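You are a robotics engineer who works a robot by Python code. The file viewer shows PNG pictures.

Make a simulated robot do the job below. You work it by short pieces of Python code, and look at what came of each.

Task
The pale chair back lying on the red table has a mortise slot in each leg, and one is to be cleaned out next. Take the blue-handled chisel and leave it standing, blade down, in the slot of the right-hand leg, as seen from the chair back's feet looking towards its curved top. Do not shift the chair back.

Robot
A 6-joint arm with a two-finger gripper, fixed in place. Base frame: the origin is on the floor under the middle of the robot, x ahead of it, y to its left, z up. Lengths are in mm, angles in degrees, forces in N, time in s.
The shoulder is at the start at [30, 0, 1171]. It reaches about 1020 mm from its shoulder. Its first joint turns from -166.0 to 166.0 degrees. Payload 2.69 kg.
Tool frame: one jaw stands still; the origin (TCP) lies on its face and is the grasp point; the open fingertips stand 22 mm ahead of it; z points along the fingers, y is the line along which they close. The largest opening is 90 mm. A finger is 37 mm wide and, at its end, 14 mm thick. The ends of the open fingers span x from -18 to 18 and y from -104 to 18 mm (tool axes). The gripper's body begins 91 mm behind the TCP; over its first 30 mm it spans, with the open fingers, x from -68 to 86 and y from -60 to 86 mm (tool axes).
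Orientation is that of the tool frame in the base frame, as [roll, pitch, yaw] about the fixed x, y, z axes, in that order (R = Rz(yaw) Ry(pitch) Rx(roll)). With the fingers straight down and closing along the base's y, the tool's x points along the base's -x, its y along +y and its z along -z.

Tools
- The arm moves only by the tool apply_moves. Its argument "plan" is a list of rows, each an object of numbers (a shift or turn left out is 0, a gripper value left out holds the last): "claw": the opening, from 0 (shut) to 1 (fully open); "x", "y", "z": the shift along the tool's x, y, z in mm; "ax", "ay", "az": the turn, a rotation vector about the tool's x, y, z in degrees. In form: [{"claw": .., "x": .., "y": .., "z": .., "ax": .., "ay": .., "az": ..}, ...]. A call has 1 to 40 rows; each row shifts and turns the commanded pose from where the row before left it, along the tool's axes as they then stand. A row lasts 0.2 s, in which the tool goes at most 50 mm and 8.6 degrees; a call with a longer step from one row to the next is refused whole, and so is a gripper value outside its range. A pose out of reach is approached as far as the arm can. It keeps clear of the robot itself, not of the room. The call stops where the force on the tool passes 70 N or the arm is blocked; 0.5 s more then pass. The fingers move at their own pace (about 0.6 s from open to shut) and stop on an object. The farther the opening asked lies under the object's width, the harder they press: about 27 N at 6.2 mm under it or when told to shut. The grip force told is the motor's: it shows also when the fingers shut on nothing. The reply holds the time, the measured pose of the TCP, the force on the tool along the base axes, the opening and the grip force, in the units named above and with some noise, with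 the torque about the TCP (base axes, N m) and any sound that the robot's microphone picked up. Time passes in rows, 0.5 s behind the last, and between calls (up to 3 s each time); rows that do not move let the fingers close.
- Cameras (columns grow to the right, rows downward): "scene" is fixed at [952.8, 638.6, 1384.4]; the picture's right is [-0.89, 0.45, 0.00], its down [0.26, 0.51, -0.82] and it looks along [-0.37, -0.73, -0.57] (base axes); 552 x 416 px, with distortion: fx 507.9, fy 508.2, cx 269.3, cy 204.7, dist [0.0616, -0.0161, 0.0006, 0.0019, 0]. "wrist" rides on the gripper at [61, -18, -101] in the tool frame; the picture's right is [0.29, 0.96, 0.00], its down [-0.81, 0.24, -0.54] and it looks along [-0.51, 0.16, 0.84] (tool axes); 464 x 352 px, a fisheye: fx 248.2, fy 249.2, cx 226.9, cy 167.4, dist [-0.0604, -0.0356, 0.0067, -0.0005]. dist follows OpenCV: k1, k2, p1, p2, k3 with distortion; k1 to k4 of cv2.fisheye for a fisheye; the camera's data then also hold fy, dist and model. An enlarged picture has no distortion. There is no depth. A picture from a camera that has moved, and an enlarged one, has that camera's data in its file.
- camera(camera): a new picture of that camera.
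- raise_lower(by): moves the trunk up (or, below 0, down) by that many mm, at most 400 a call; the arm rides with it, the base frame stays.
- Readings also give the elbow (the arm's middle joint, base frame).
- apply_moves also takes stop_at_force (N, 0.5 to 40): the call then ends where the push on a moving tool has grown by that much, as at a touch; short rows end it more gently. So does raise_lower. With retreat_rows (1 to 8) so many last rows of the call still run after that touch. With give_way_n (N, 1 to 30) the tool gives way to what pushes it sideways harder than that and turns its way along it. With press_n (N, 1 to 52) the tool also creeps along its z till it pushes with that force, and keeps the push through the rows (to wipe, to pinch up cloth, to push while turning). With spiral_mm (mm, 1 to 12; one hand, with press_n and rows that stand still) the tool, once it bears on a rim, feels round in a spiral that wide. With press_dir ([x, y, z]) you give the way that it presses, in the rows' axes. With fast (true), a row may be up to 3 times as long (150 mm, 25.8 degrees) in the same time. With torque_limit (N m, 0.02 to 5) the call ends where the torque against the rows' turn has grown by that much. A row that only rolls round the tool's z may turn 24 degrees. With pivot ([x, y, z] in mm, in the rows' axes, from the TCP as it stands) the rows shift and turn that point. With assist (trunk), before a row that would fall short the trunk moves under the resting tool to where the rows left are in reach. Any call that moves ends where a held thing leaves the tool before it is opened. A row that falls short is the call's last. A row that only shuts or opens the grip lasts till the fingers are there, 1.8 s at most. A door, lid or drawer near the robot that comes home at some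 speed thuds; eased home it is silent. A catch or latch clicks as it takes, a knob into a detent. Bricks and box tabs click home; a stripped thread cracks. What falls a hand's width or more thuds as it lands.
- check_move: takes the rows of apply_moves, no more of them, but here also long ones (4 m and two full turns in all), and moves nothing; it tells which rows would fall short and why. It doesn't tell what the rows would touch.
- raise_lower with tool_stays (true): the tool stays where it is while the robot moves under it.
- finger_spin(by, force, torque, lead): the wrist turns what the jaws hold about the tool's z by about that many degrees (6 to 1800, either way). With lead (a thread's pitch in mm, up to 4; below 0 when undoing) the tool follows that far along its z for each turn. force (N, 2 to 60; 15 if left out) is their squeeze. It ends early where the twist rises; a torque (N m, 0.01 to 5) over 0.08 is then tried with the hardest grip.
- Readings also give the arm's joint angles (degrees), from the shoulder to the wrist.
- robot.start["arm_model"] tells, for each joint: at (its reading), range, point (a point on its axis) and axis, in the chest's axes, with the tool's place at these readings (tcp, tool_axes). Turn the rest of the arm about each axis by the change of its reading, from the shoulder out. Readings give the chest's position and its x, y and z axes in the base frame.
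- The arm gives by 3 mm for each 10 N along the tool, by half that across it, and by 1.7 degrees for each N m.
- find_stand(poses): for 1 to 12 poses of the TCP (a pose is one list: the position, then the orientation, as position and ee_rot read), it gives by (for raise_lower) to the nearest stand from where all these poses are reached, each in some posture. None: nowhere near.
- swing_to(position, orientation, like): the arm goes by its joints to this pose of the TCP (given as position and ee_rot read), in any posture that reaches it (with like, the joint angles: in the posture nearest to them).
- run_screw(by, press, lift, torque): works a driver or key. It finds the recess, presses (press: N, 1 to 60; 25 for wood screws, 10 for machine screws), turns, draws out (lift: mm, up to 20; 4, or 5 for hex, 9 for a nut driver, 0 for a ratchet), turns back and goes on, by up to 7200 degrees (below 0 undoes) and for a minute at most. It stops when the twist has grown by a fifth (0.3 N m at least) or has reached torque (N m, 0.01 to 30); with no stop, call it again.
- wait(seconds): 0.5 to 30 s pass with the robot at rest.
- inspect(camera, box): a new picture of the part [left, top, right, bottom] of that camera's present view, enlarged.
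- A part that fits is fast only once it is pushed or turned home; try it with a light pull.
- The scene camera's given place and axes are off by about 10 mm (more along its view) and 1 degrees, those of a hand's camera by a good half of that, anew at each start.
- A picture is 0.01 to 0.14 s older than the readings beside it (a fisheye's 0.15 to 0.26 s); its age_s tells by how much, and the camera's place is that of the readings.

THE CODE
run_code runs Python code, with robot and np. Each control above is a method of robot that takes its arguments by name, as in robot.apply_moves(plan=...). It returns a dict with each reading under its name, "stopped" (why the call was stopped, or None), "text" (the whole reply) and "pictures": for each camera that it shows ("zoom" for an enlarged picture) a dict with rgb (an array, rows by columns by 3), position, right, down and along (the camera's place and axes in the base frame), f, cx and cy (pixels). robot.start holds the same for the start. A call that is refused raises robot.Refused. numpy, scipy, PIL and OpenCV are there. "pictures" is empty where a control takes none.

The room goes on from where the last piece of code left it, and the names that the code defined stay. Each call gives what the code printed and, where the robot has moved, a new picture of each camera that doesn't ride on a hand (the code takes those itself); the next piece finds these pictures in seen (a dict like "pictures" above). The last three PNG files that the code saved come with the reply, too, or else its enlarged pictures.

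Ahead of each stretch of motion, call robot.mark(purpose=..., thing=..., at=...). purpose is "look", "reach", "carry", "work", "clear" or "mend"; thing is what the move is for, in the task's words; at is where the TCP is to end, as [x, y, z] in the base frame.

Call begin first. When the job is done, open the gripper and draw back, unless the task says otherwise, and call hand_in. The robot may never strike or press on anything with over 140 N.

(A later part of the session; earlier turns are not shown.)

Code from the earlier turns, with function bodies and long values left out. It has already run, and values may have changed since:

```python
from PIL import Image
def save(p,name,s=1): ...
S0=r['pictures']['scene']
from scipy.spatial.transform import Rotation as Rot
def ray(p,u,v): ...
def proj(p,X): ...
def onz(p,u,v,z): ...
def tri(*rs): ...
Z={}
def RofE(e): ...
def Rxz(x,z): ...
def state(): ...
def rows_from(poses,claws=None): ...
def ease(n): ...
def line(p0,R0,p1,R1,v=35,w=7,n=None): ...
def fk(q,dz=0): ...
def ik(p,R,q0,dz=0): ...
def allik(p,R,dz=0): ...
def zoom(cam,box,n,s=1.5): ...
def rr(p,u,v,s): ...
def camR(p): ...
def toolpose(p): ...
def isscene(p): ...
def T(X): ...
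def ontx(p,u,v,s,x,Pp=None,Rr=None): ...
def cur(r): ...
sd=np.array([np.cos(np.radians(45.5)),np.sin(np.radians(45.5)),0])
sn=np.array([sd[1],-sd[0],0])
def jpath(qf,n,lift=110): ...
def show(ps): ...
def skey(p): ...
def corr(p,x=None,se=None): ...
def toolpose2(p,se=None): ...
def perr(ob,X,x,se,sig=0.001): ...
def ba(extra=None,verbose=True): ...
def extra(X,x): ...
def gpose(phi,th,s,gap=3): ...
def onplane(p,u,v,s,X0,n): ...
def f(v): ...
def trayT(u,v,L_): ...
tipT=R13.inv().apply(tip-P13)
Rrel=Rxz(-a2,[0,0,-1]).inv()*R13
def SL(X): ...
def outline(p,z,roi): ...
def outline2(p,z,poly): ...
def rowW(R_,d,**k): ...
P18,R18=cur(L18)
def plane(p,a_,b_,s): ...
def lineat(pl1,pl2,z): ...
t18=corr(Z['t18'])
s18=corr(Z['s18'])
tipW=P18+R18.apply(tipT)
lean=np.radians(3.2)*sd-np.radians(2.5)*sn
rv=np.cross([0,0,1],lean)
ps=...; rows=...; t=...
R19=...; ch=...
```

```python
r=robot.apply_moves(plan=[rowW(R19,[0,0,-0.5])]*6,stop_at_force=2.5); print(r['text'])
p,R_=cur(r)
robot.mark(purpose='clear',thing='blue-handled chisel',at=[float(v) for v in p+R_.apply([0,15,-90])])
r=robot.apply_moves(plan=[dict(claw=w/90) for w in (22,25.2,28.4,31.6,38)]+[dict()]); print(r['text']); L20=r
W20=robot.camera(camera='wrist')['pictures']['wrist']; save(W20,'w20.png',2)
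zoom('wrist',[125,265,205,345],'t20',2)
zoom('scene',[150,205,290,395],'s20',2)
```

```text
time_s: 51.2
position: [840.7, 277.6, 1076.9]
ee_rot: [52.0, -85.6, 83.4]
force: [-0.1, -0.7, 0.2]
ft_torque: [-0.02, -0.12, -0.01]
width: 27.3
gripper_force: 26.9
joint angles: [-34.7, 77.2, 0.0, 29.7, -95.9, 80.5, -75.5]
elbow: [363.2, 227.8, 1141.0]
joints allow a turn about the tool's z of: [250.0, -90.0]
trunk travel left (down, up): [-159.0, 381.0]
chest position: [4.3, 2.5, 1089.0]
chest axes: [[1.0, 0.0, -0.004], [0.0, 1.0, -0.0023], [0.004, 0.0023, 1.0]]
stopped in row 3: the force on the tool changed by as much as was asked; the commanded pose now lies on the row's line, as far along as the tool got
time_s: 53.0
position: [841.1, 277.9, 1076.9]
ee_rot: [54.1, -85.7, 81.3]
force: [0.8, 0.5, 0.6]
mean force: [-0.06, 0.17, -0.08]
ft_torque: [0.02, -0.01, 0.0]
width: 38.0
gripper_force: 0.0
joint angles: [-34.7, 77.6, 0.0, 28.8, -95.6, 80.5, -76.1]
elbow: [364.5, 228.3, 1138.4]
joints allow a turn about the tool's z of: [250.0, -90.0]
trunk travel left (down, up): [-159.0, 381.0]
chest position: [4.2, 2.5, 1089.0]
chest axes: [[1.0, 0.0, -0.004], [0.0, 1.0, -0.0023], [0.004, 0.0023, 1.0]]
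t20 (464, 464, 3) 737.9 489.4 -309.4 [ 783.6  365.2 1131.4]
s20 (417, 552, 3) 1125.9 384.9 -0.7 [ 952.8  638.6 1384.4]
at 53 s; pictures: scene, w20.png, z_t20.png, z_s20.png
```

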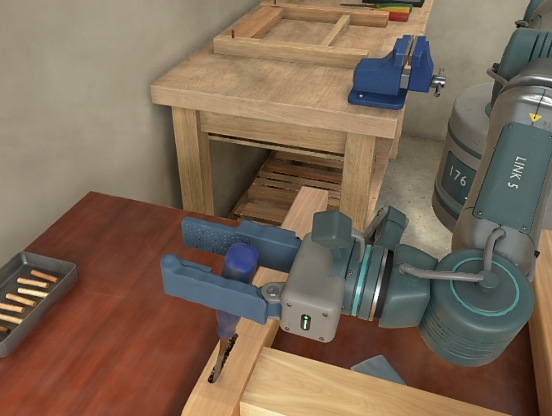

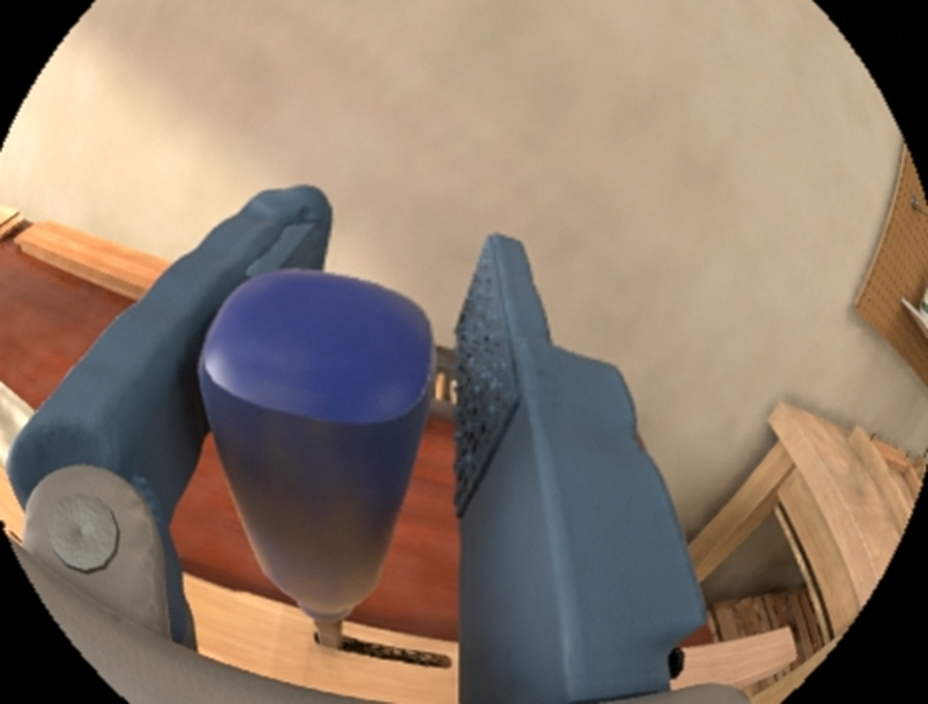

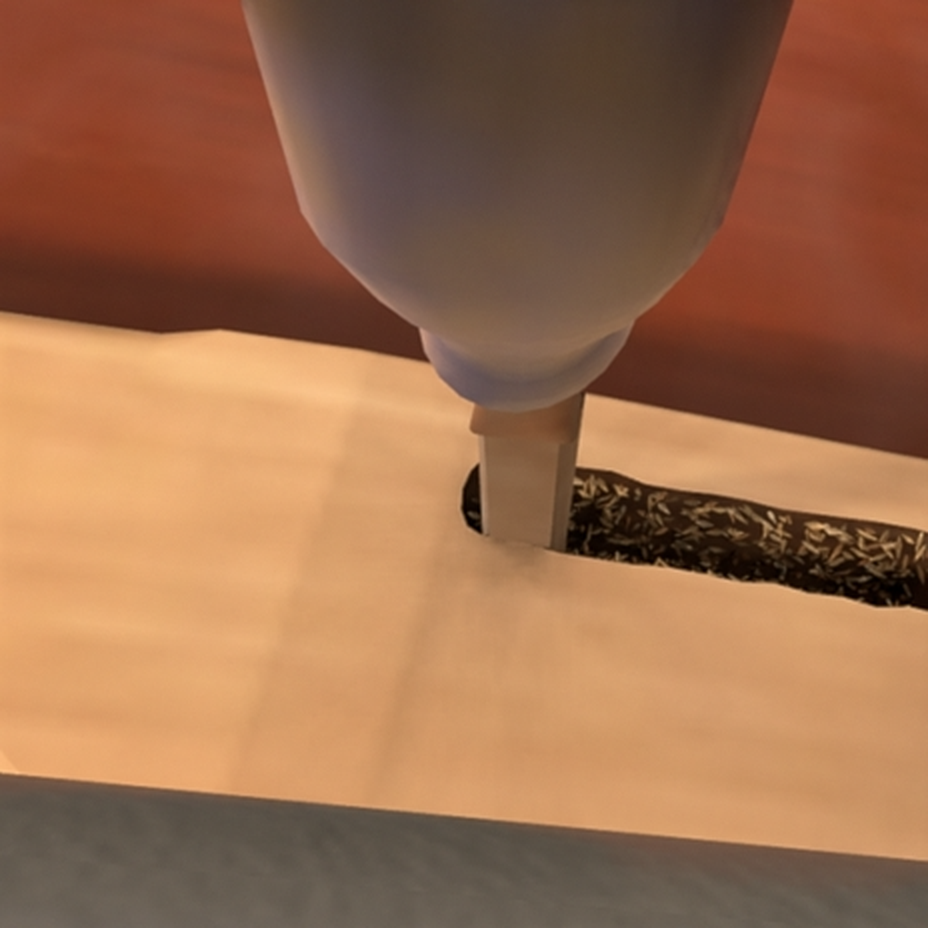

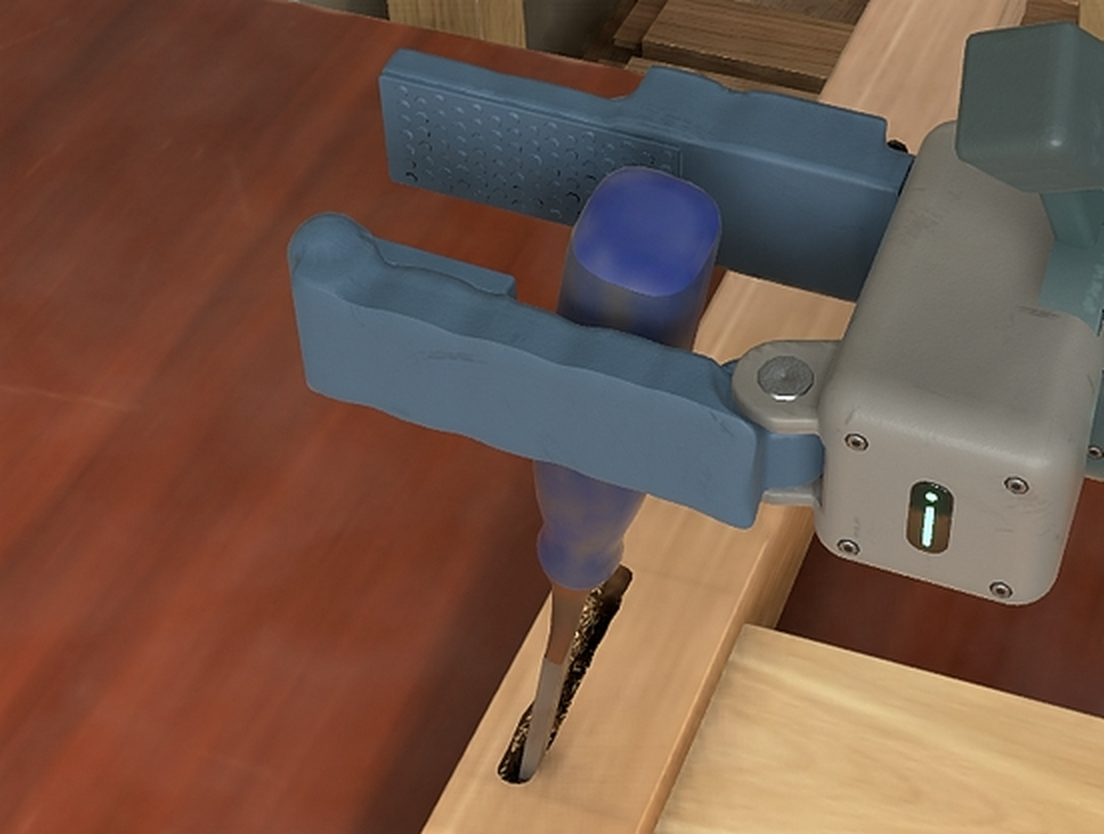

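```python
P20,R20=cur(L20)
zoom('wrist',[60,115,250,305],'h20',2.5)
zoom('scene',[195,345,245,390],'r20',2)
zoom('scene',[205,230,280,300],'u20',2)
W20c=corr(W20);s20=corr(Z['s20']);t20=corr(Z['t20'])
bt,e=tri(rr(W20c,318,345,2),rr(s20,647,231,2));print('butt',bt,SL(bt),e,R20.inv().apply(bt-P20))
rim=onz(t20,519/2,543/2,868.3)+sn*2.3;print(SL(rim));d=bt-rim;print(np.degrees(np.arctan2([d@sd,d@sn],d[2])),np.linalg.norm(d))
```

```text
h20 (464, 464, 3) 395.7 421.4 112.1 [ 783.6  365.2 1131.4]
r20 (417, 552, 3) 4790.8 739.4 -1315.3 [ 952.8  638.6 1384.4]
u20 (417, 552, 3) 3036.0 436.0 -150.9 [ 952.8  638.6 1384.4]
butt [ 825.6  334.4 1093. ] [  57.7  -51.7 1093. ] [0.0, 0.0] [ 20.06644456 -28.2462507  -49.91189361]
[ 28.2  -2.3 868.3]
[  7.4839824  -12.38288177] 231.93788803575515
at 53 s; pictures: z_h20.png, z_r20.png, z_u20.png
```

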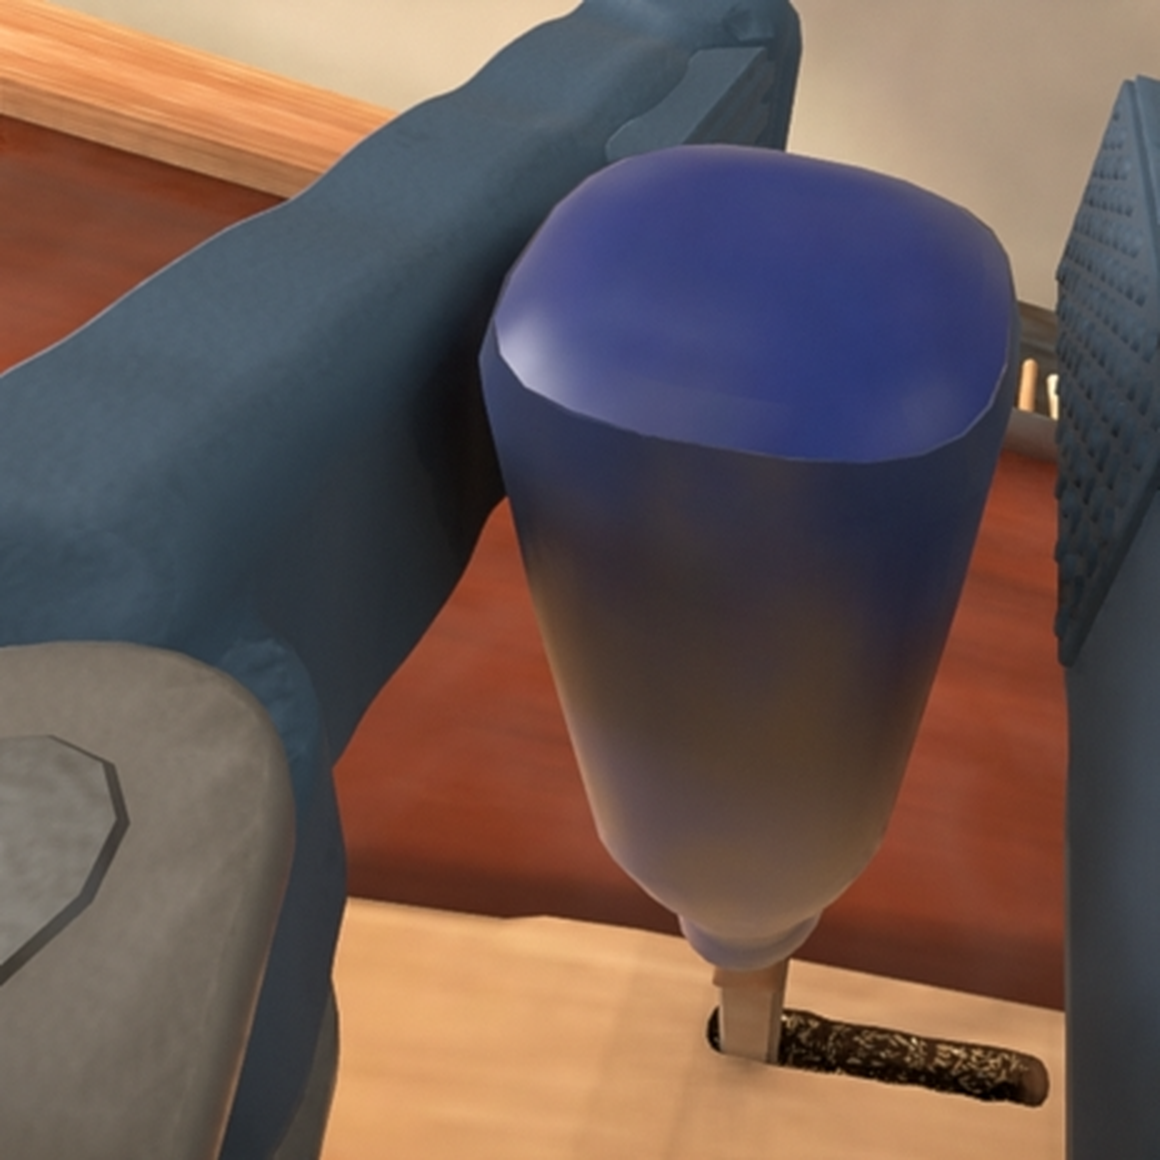

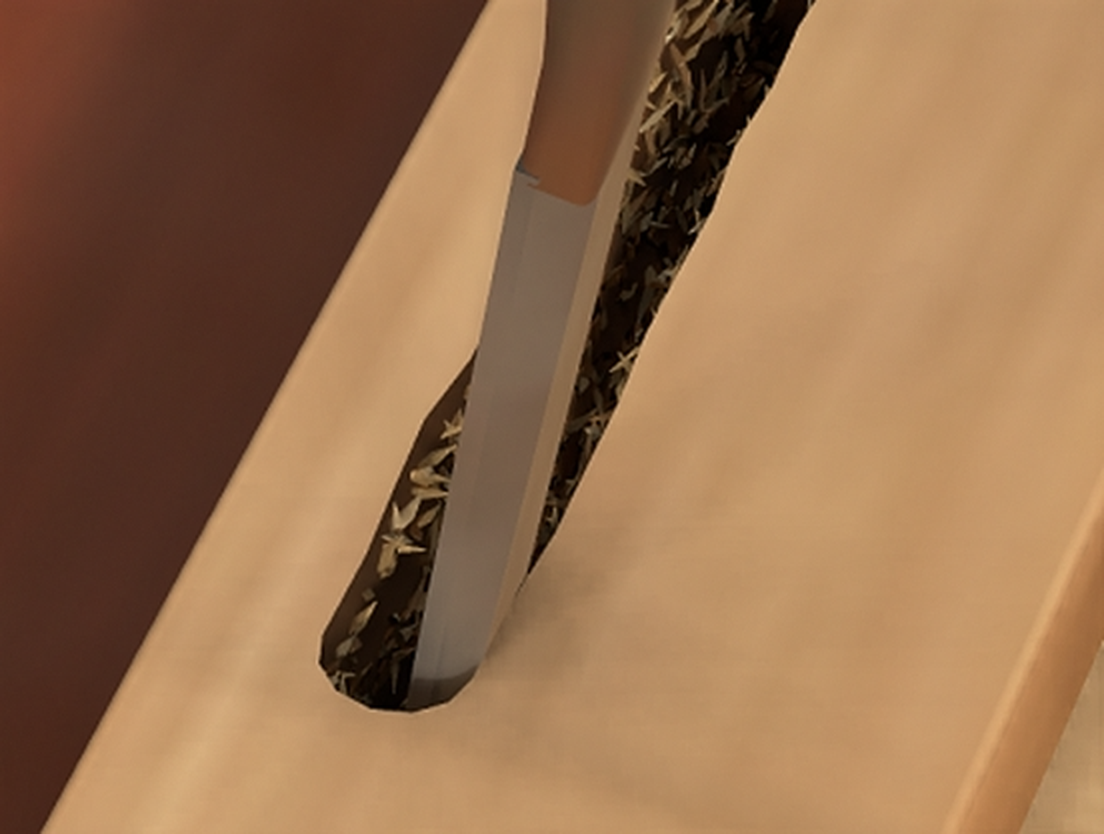

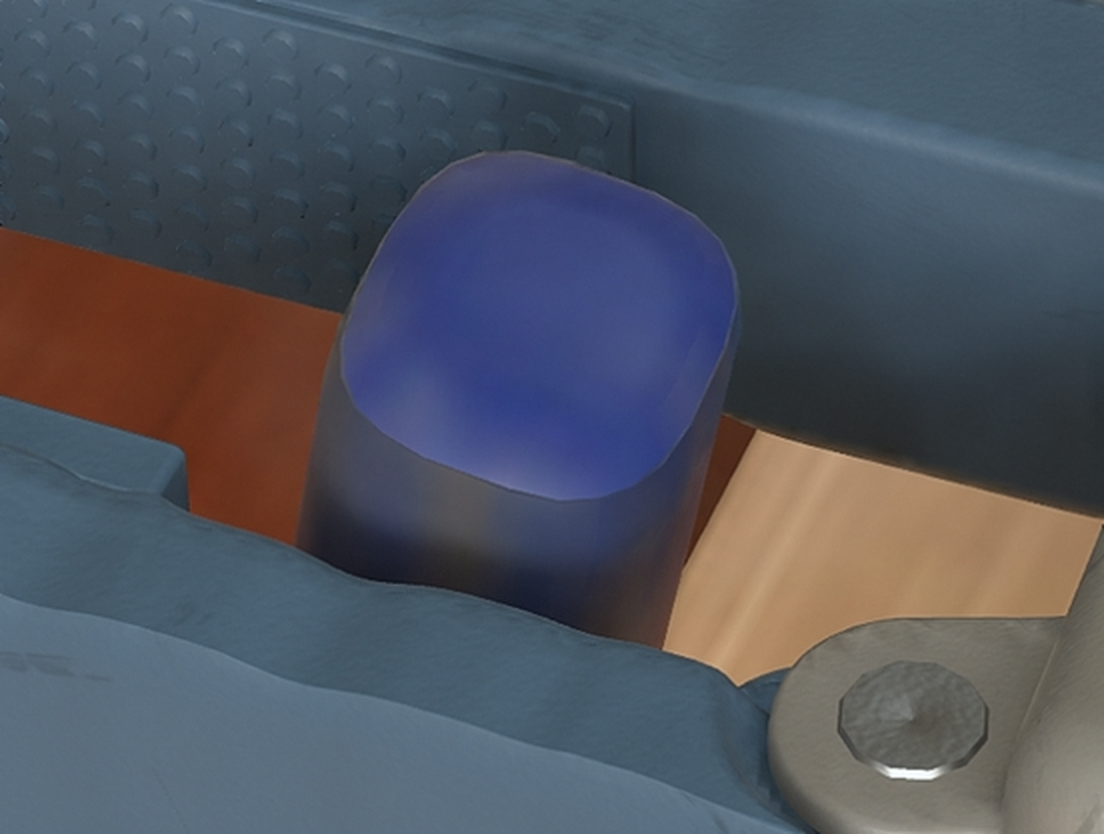

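```python
cpt=P20+R20.apply([15,-45,-50])
rv2=np.cross([0,0,1],-np.radians(2.8)*sd)
ps=[]
for k in ease(9):
    Q=Rot.from_rotvec(rv2*k); ps.append((cpt-sd*27*k+[0,0,0.5*k]+Q.apply(P20-cpt),Q*R20))
robot.mark(purpose='work',thing='blue-handled chisel',at=[float(v) for v in ps[-1][0]])
r=robot.apply_moves(plan=rows_from(ps),stop_at_force=4); print(r['text']); L21=r
W21=robot.camera(camera='wrist')['pictures']['wrist']
zoom('wrist',[60,115,250,305],'h21',2.5)
zoom('wrist',[125,265,205,345],'t21',2)
zoom('scene',[150,185,300,395],'s21',2)
```

```text
time_s: 55.3
position: [822.7, 257.2, 1074.2]
ee_rot: [19.2, -87.3, 115.8]
force: [0.0, 0.4, 0.3]
ft_torque: [0.03, 0.01, 0.0]
width: 38.0
gripper_force: 0.1
joint angles: [-34.3, 69.7, 0.0, 45.8, -97.1, 81.5, -64.3]
elbow: [352.6, 220.2, 1195.2]
joints allow a turn about the tool's z of: [230.0, -100.0]
trunk travel left (down, up): [-159.0, 381.0]
chest position: [4.3, 2.5, 1089.0]
chest axes: [[1.0, 0.0, -0.004], [0.0, 1.0, -0.0023], [0.004, 0.0023, 1.0]]
h21 (464, 464, 3) 395.7 421.4 112.1 [ 760.8  344.1 1129.5]
t21 (464, 464, 3) 737.9 489.4 -309.4 [ 760.8  344.1 1129.5]
s21 (417, 552, 3) 1017.5 364.4 39.4 [ 952.8  638.6 1384.4]
at 55 s; pictures: scene, z_h21.png, z_t21.png, z_s21.png
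```

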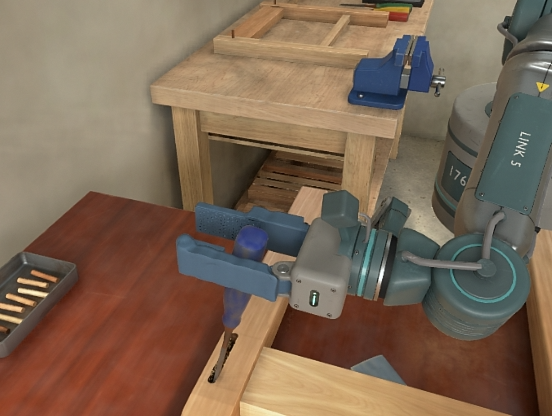

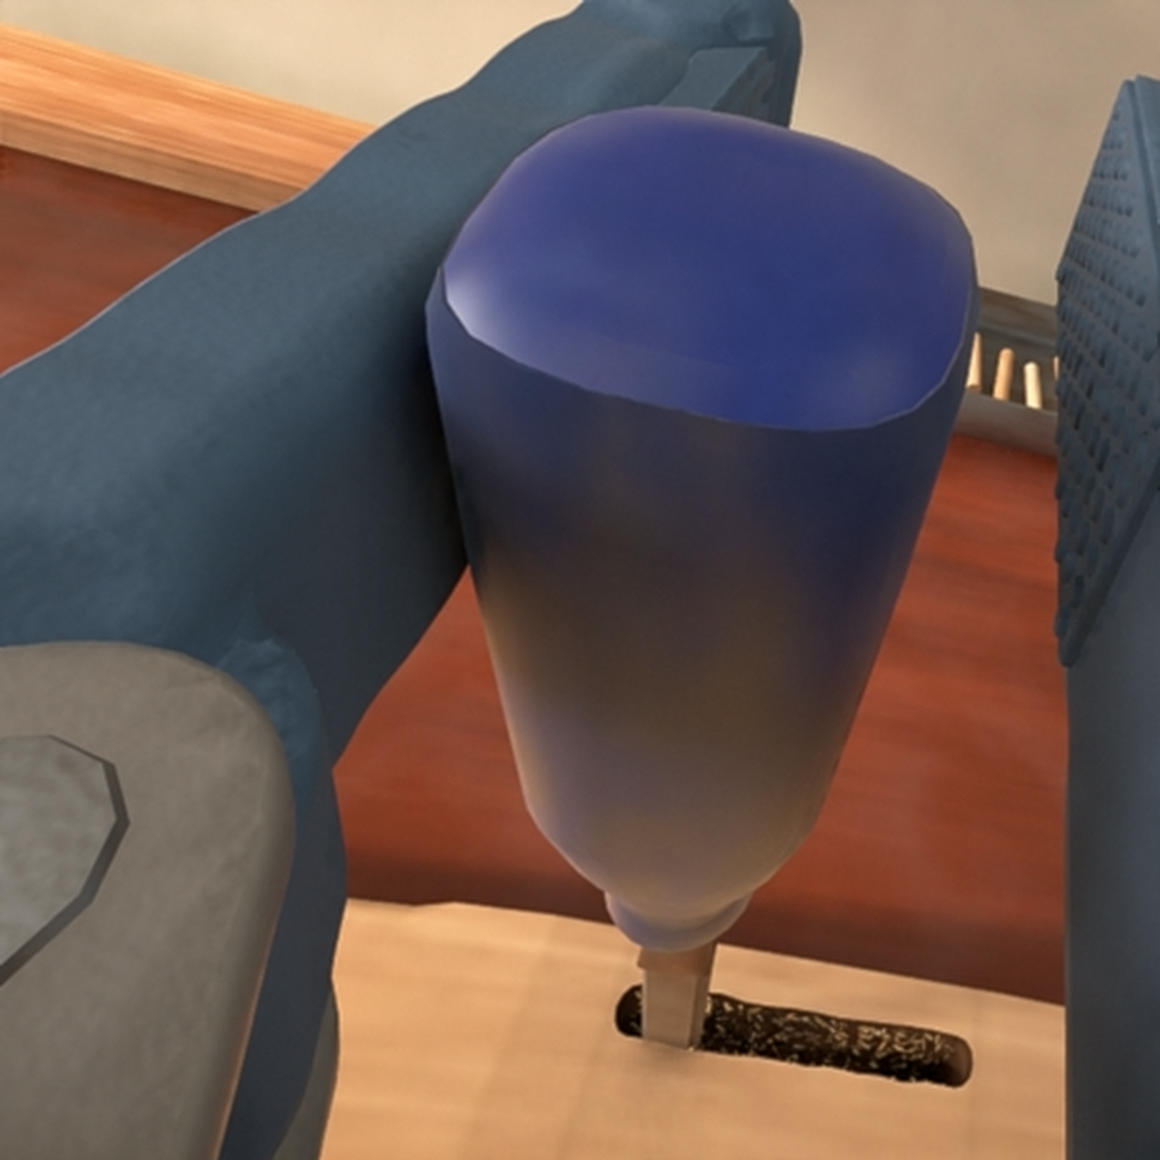

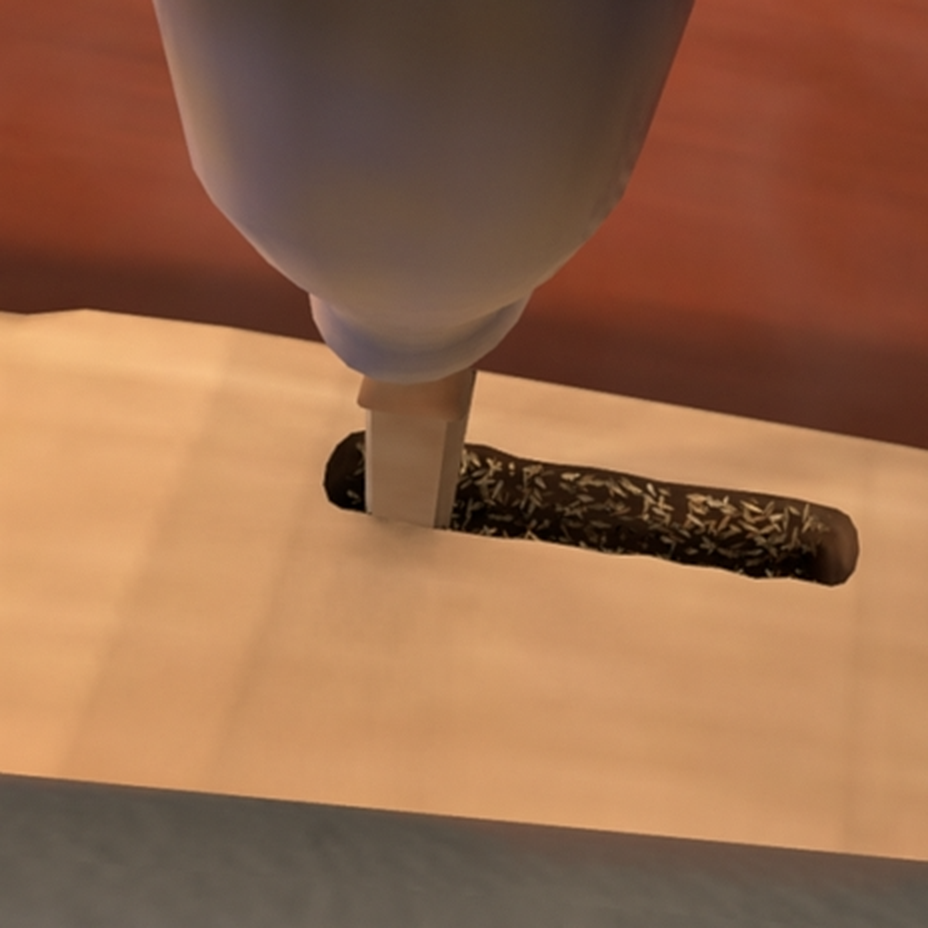

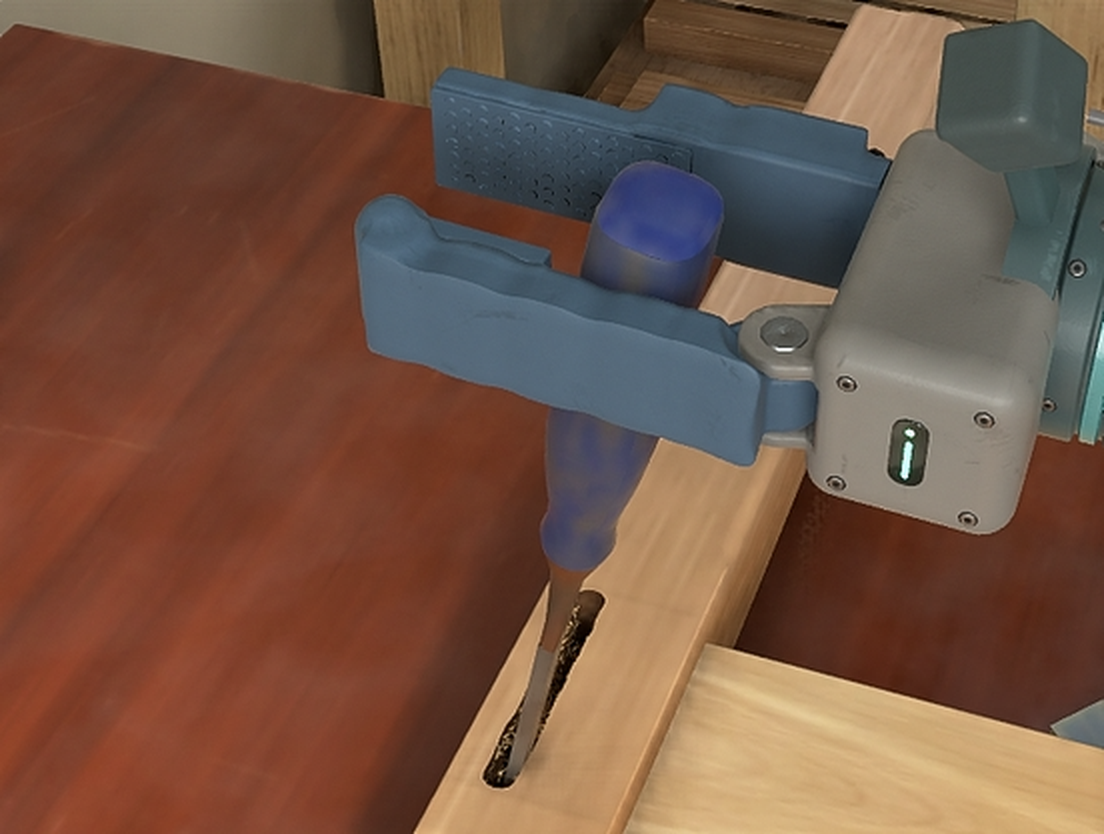

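```python
P21,R21=cur(L21);h21=corr(Z['h21']);s21=corr(Z['s21']);t21=corr(Z['t21'])
bt,e=tri(rr(h21,708,262,2.5),rr(s21,658,211,2));print('butt',bt,SL(bt),e,R21.inv().apply(bt-P21))
rim=onz(t21,403/2,522/2,868.3)+sn*2.3;print(SL(rim));d=bt-rim;ang=np.degrees(np.arctan2([d@sd,d@sn],d[2]));print(ang,np.linalg.norm(d))
if -1<ang[0]<4:
    robot.mark(purpose='clear',thing='blue-handled chisel',at=[float(v) for v in P21+sd*5-sn*110+[0,0,130]])
    r=robot.apply_moves(plan=[rowW(R21,sd*2,claw=44/90),rowW(R21,sd*2,claw=60/90),rowW(R21,sd*0.5+sn*2,claw=1.0),dict()]); print(r['text']); L22=r
    zoom('wrist',[60,115,250,305],'h22',2.5)
    zoom('scene',[150,185,300,395],'s22',2)
```

```text
butt [ 807.4  316.5 1093.8] [  32.2  -52.1 1093.8] [1.1, 1.1] [ 22.40688683 -30.78713777 -51.81528318]
[ 25.5  -3.8 868.3]
[  1.71059441 -12.09425152] 230.71705987849646
time_s: 56.3
position: [823.3, 259.4, 1075.7]
ee_rot: [16.6, -86.8, 118.8]
force: [0.3, 0.0, 0.7]
ft_torque: [0.0, 0.05, 0.02]
width: 90.0
gripper_force: 0.0
joint angles: [-34.3, 70.5, 0.0, 44.4, -97.5, 81.3, -64.9]
elbow: [358.2, 222.4, 1186.8]
joints allow a turn about the tool's z of: [230.0, -100.0]
trunk travel left (down, up): [-159.0, 381.0]
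chest position: [4.1, 2.3, 1089.0]
chest axes: [[1.0, 0.0, -0.0039], [0.0, 1.0, -0.0021], [0.0039, 0.0021, 1.0]]
h22 (464, 464, 3) 395.7 421.4 112.1 [ 764.   344.6 1130.6]
s22 (417, 552, 3) 1017.5 364.4 39.4 [ 952.8  638.6 1384.4]
at 56 s; pictures: scene, z_h22.png, z_s22.png
```

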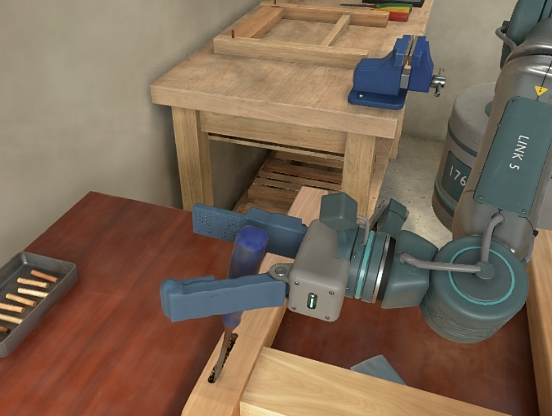

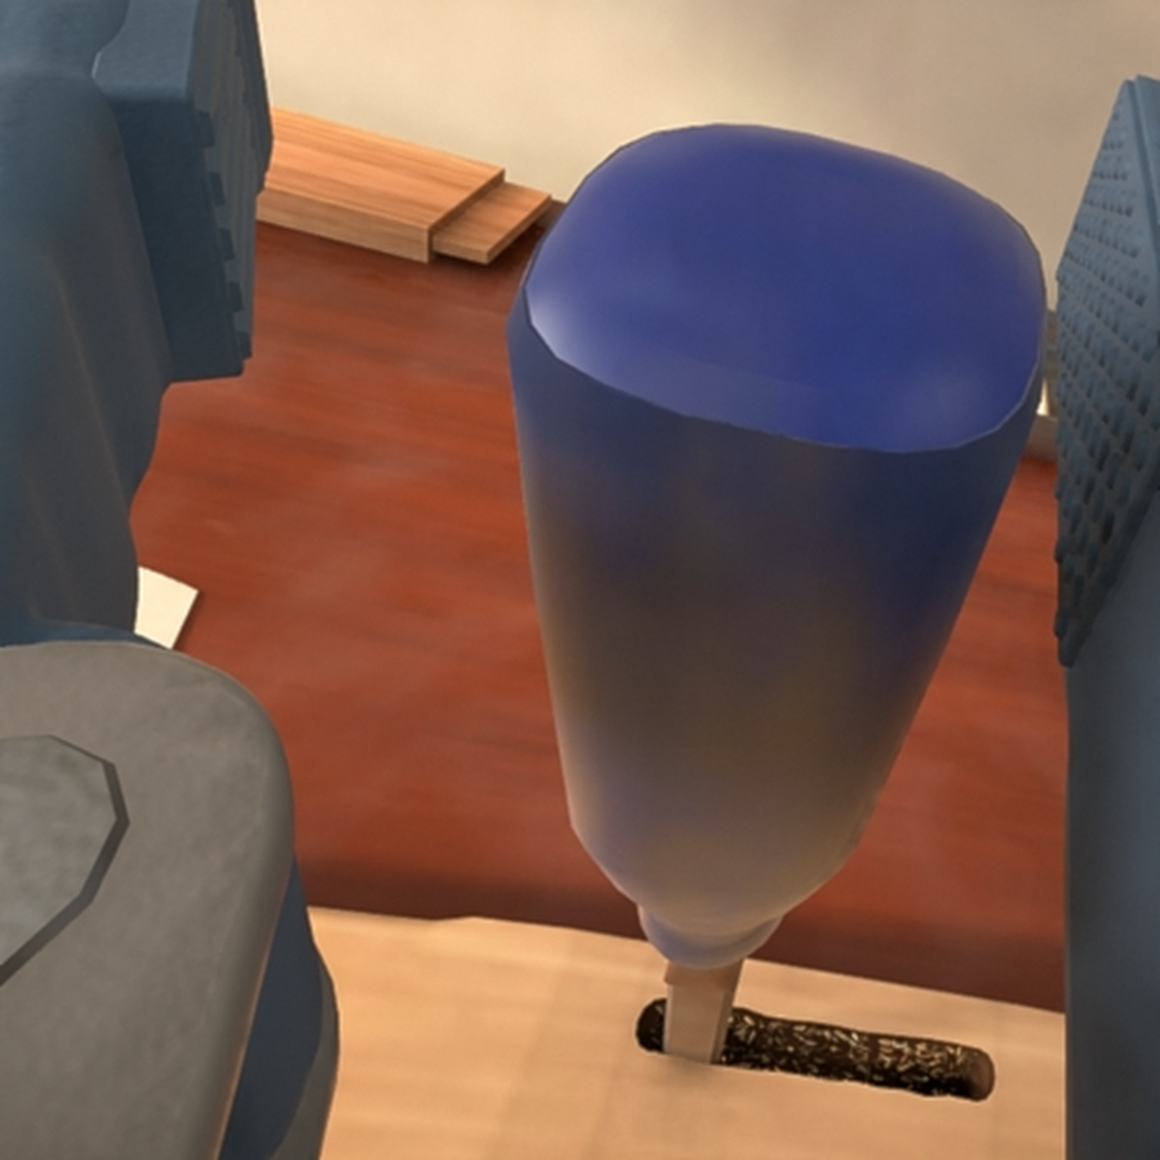

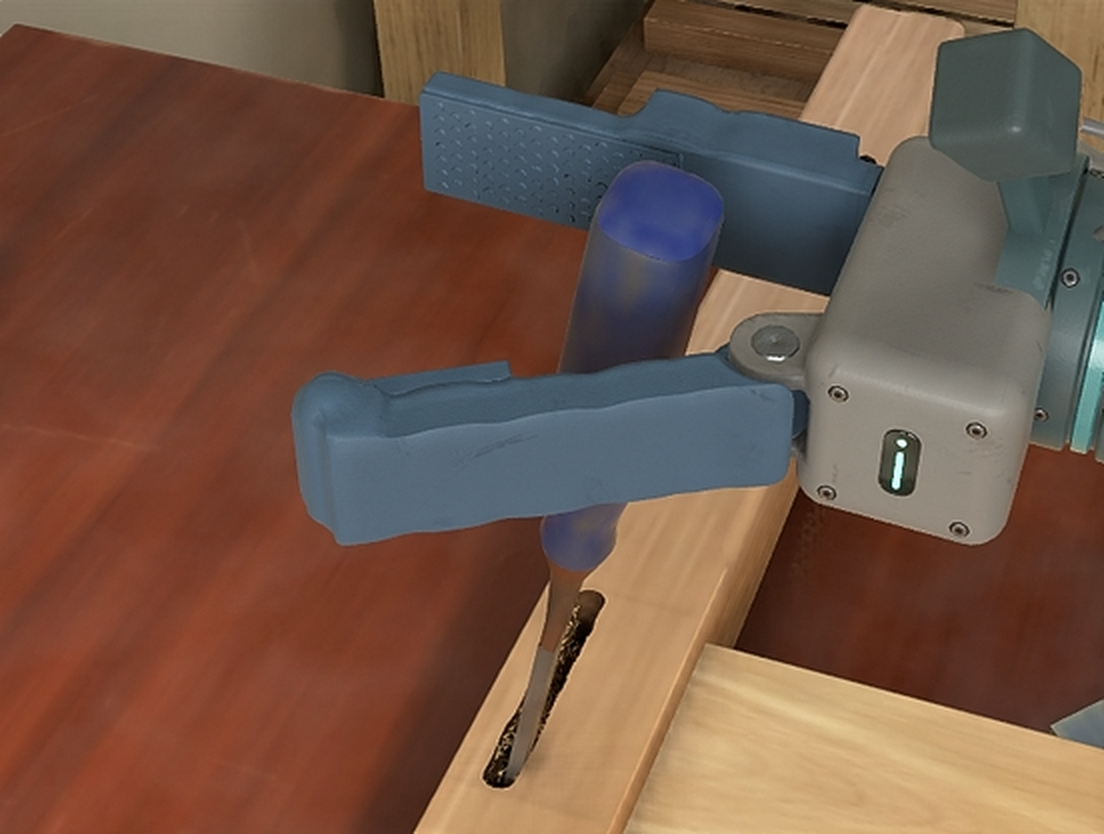

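```python
P22,R22=cur(L22)
offs=[(0,0),(8,0.5),(24,1.5),(46,4),(70,10),(92,24),(110,46),(122,72),(128,94),(130,106)]
ps=[(P22+[0,0,u]-sn*bk,R22) for u,bk in offs]
rows=rows_from(ps);t=robot.check_move(plan=rows)['text'];print(t)
if t.startswith('every'):
    robot.mark(purpose='clear',thing='blue-handled chisel',at=[float(v) for v in ps[-1][0]])
    r=robot.apply_moves(plan=rows); print(r['text']); L23=r
    robot.wait(seconds=4)
    zoom('scene',[150,185,300,395],'s23',2)
    W23=robot.camera(camera='wrist')['pictures']['wrist']; save(W23,'w23.png',2)
    S23=robot.camera(camera='scene')['pictures']['scene']
    d=np.abs(S23['rgb'].astype(int)-S0['rgb'].astype(int)).clip(0,60)*4
    Image.fromarray(d.astype(np.uint8)).resize((1104,832)).save('diff.png')
```

```text
every row is in reach
time_s: 58.6
position: [752.6, 333.3, 1206.2]
ee_rot: [17.4, -87.0, 118.0]
force: [0.2, -0.6, -0.5]
ft_torque: [-0.02, -0.01, 0.0]
width: 90.0
gripper_force: 0.1
joint angles: [-42.2, 59.6, 0.0, 46.3, -93.8, 87.7, -74.7]
elbow: [304.3, 250.2, 1260.9]
joints allow a turn about the tool's z of: [240.0, -90.0]
trunk travel left (down, up): [-159.0, 381.0]
chest position: [3.8, 2.5, 1089.5]
chest axes: [[1.0, -0.0001, -0.0035], [0.0001, 1.0, -0.0026], [0.0035, 0.0026, 1.0]]
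s23 (417, 552, 3) 1017.5 364.4 39.4 [ 952.8  638.6 1384.4]
at 63 s; pictures: scene, z_s23.png, w23.png, diff.png
```

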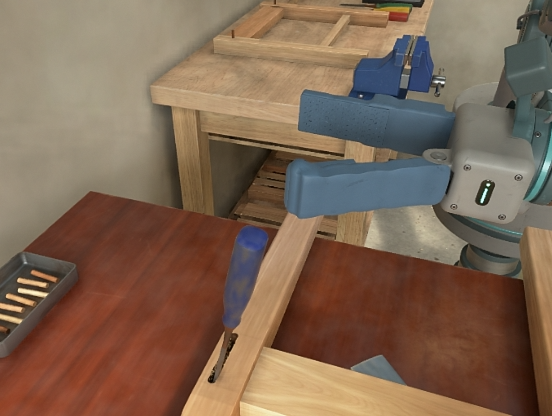

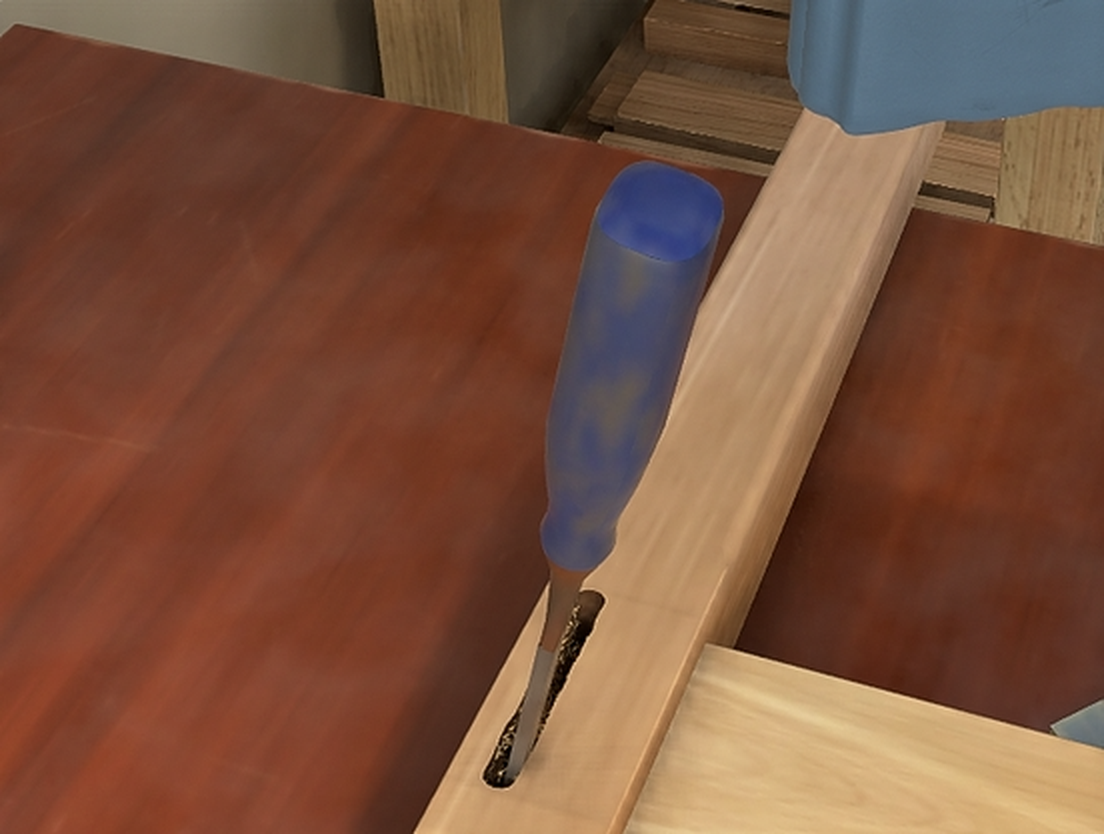

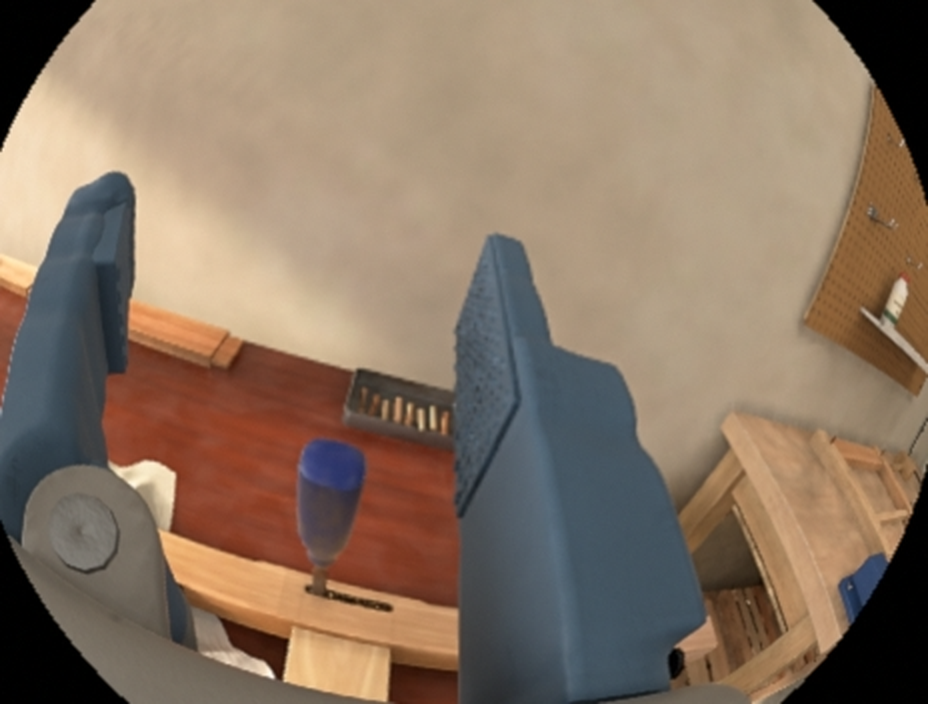

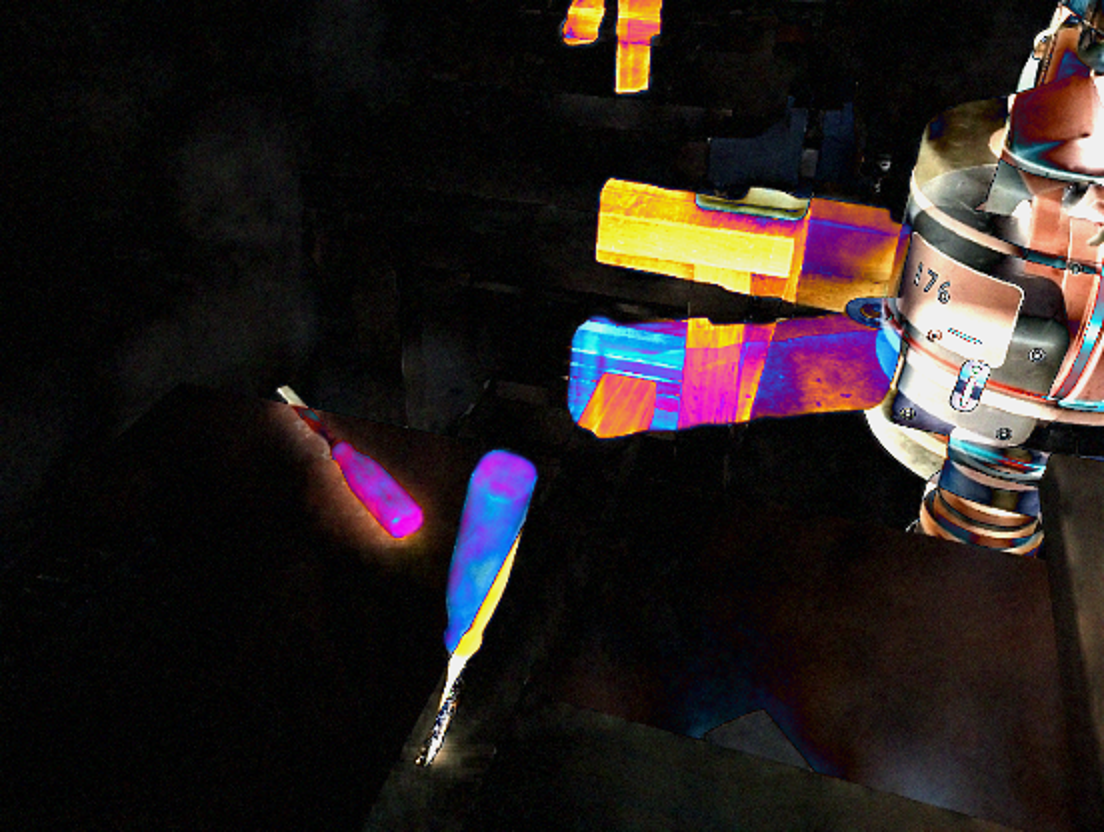

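Request:
hand_in()

```text
Handed in.
```

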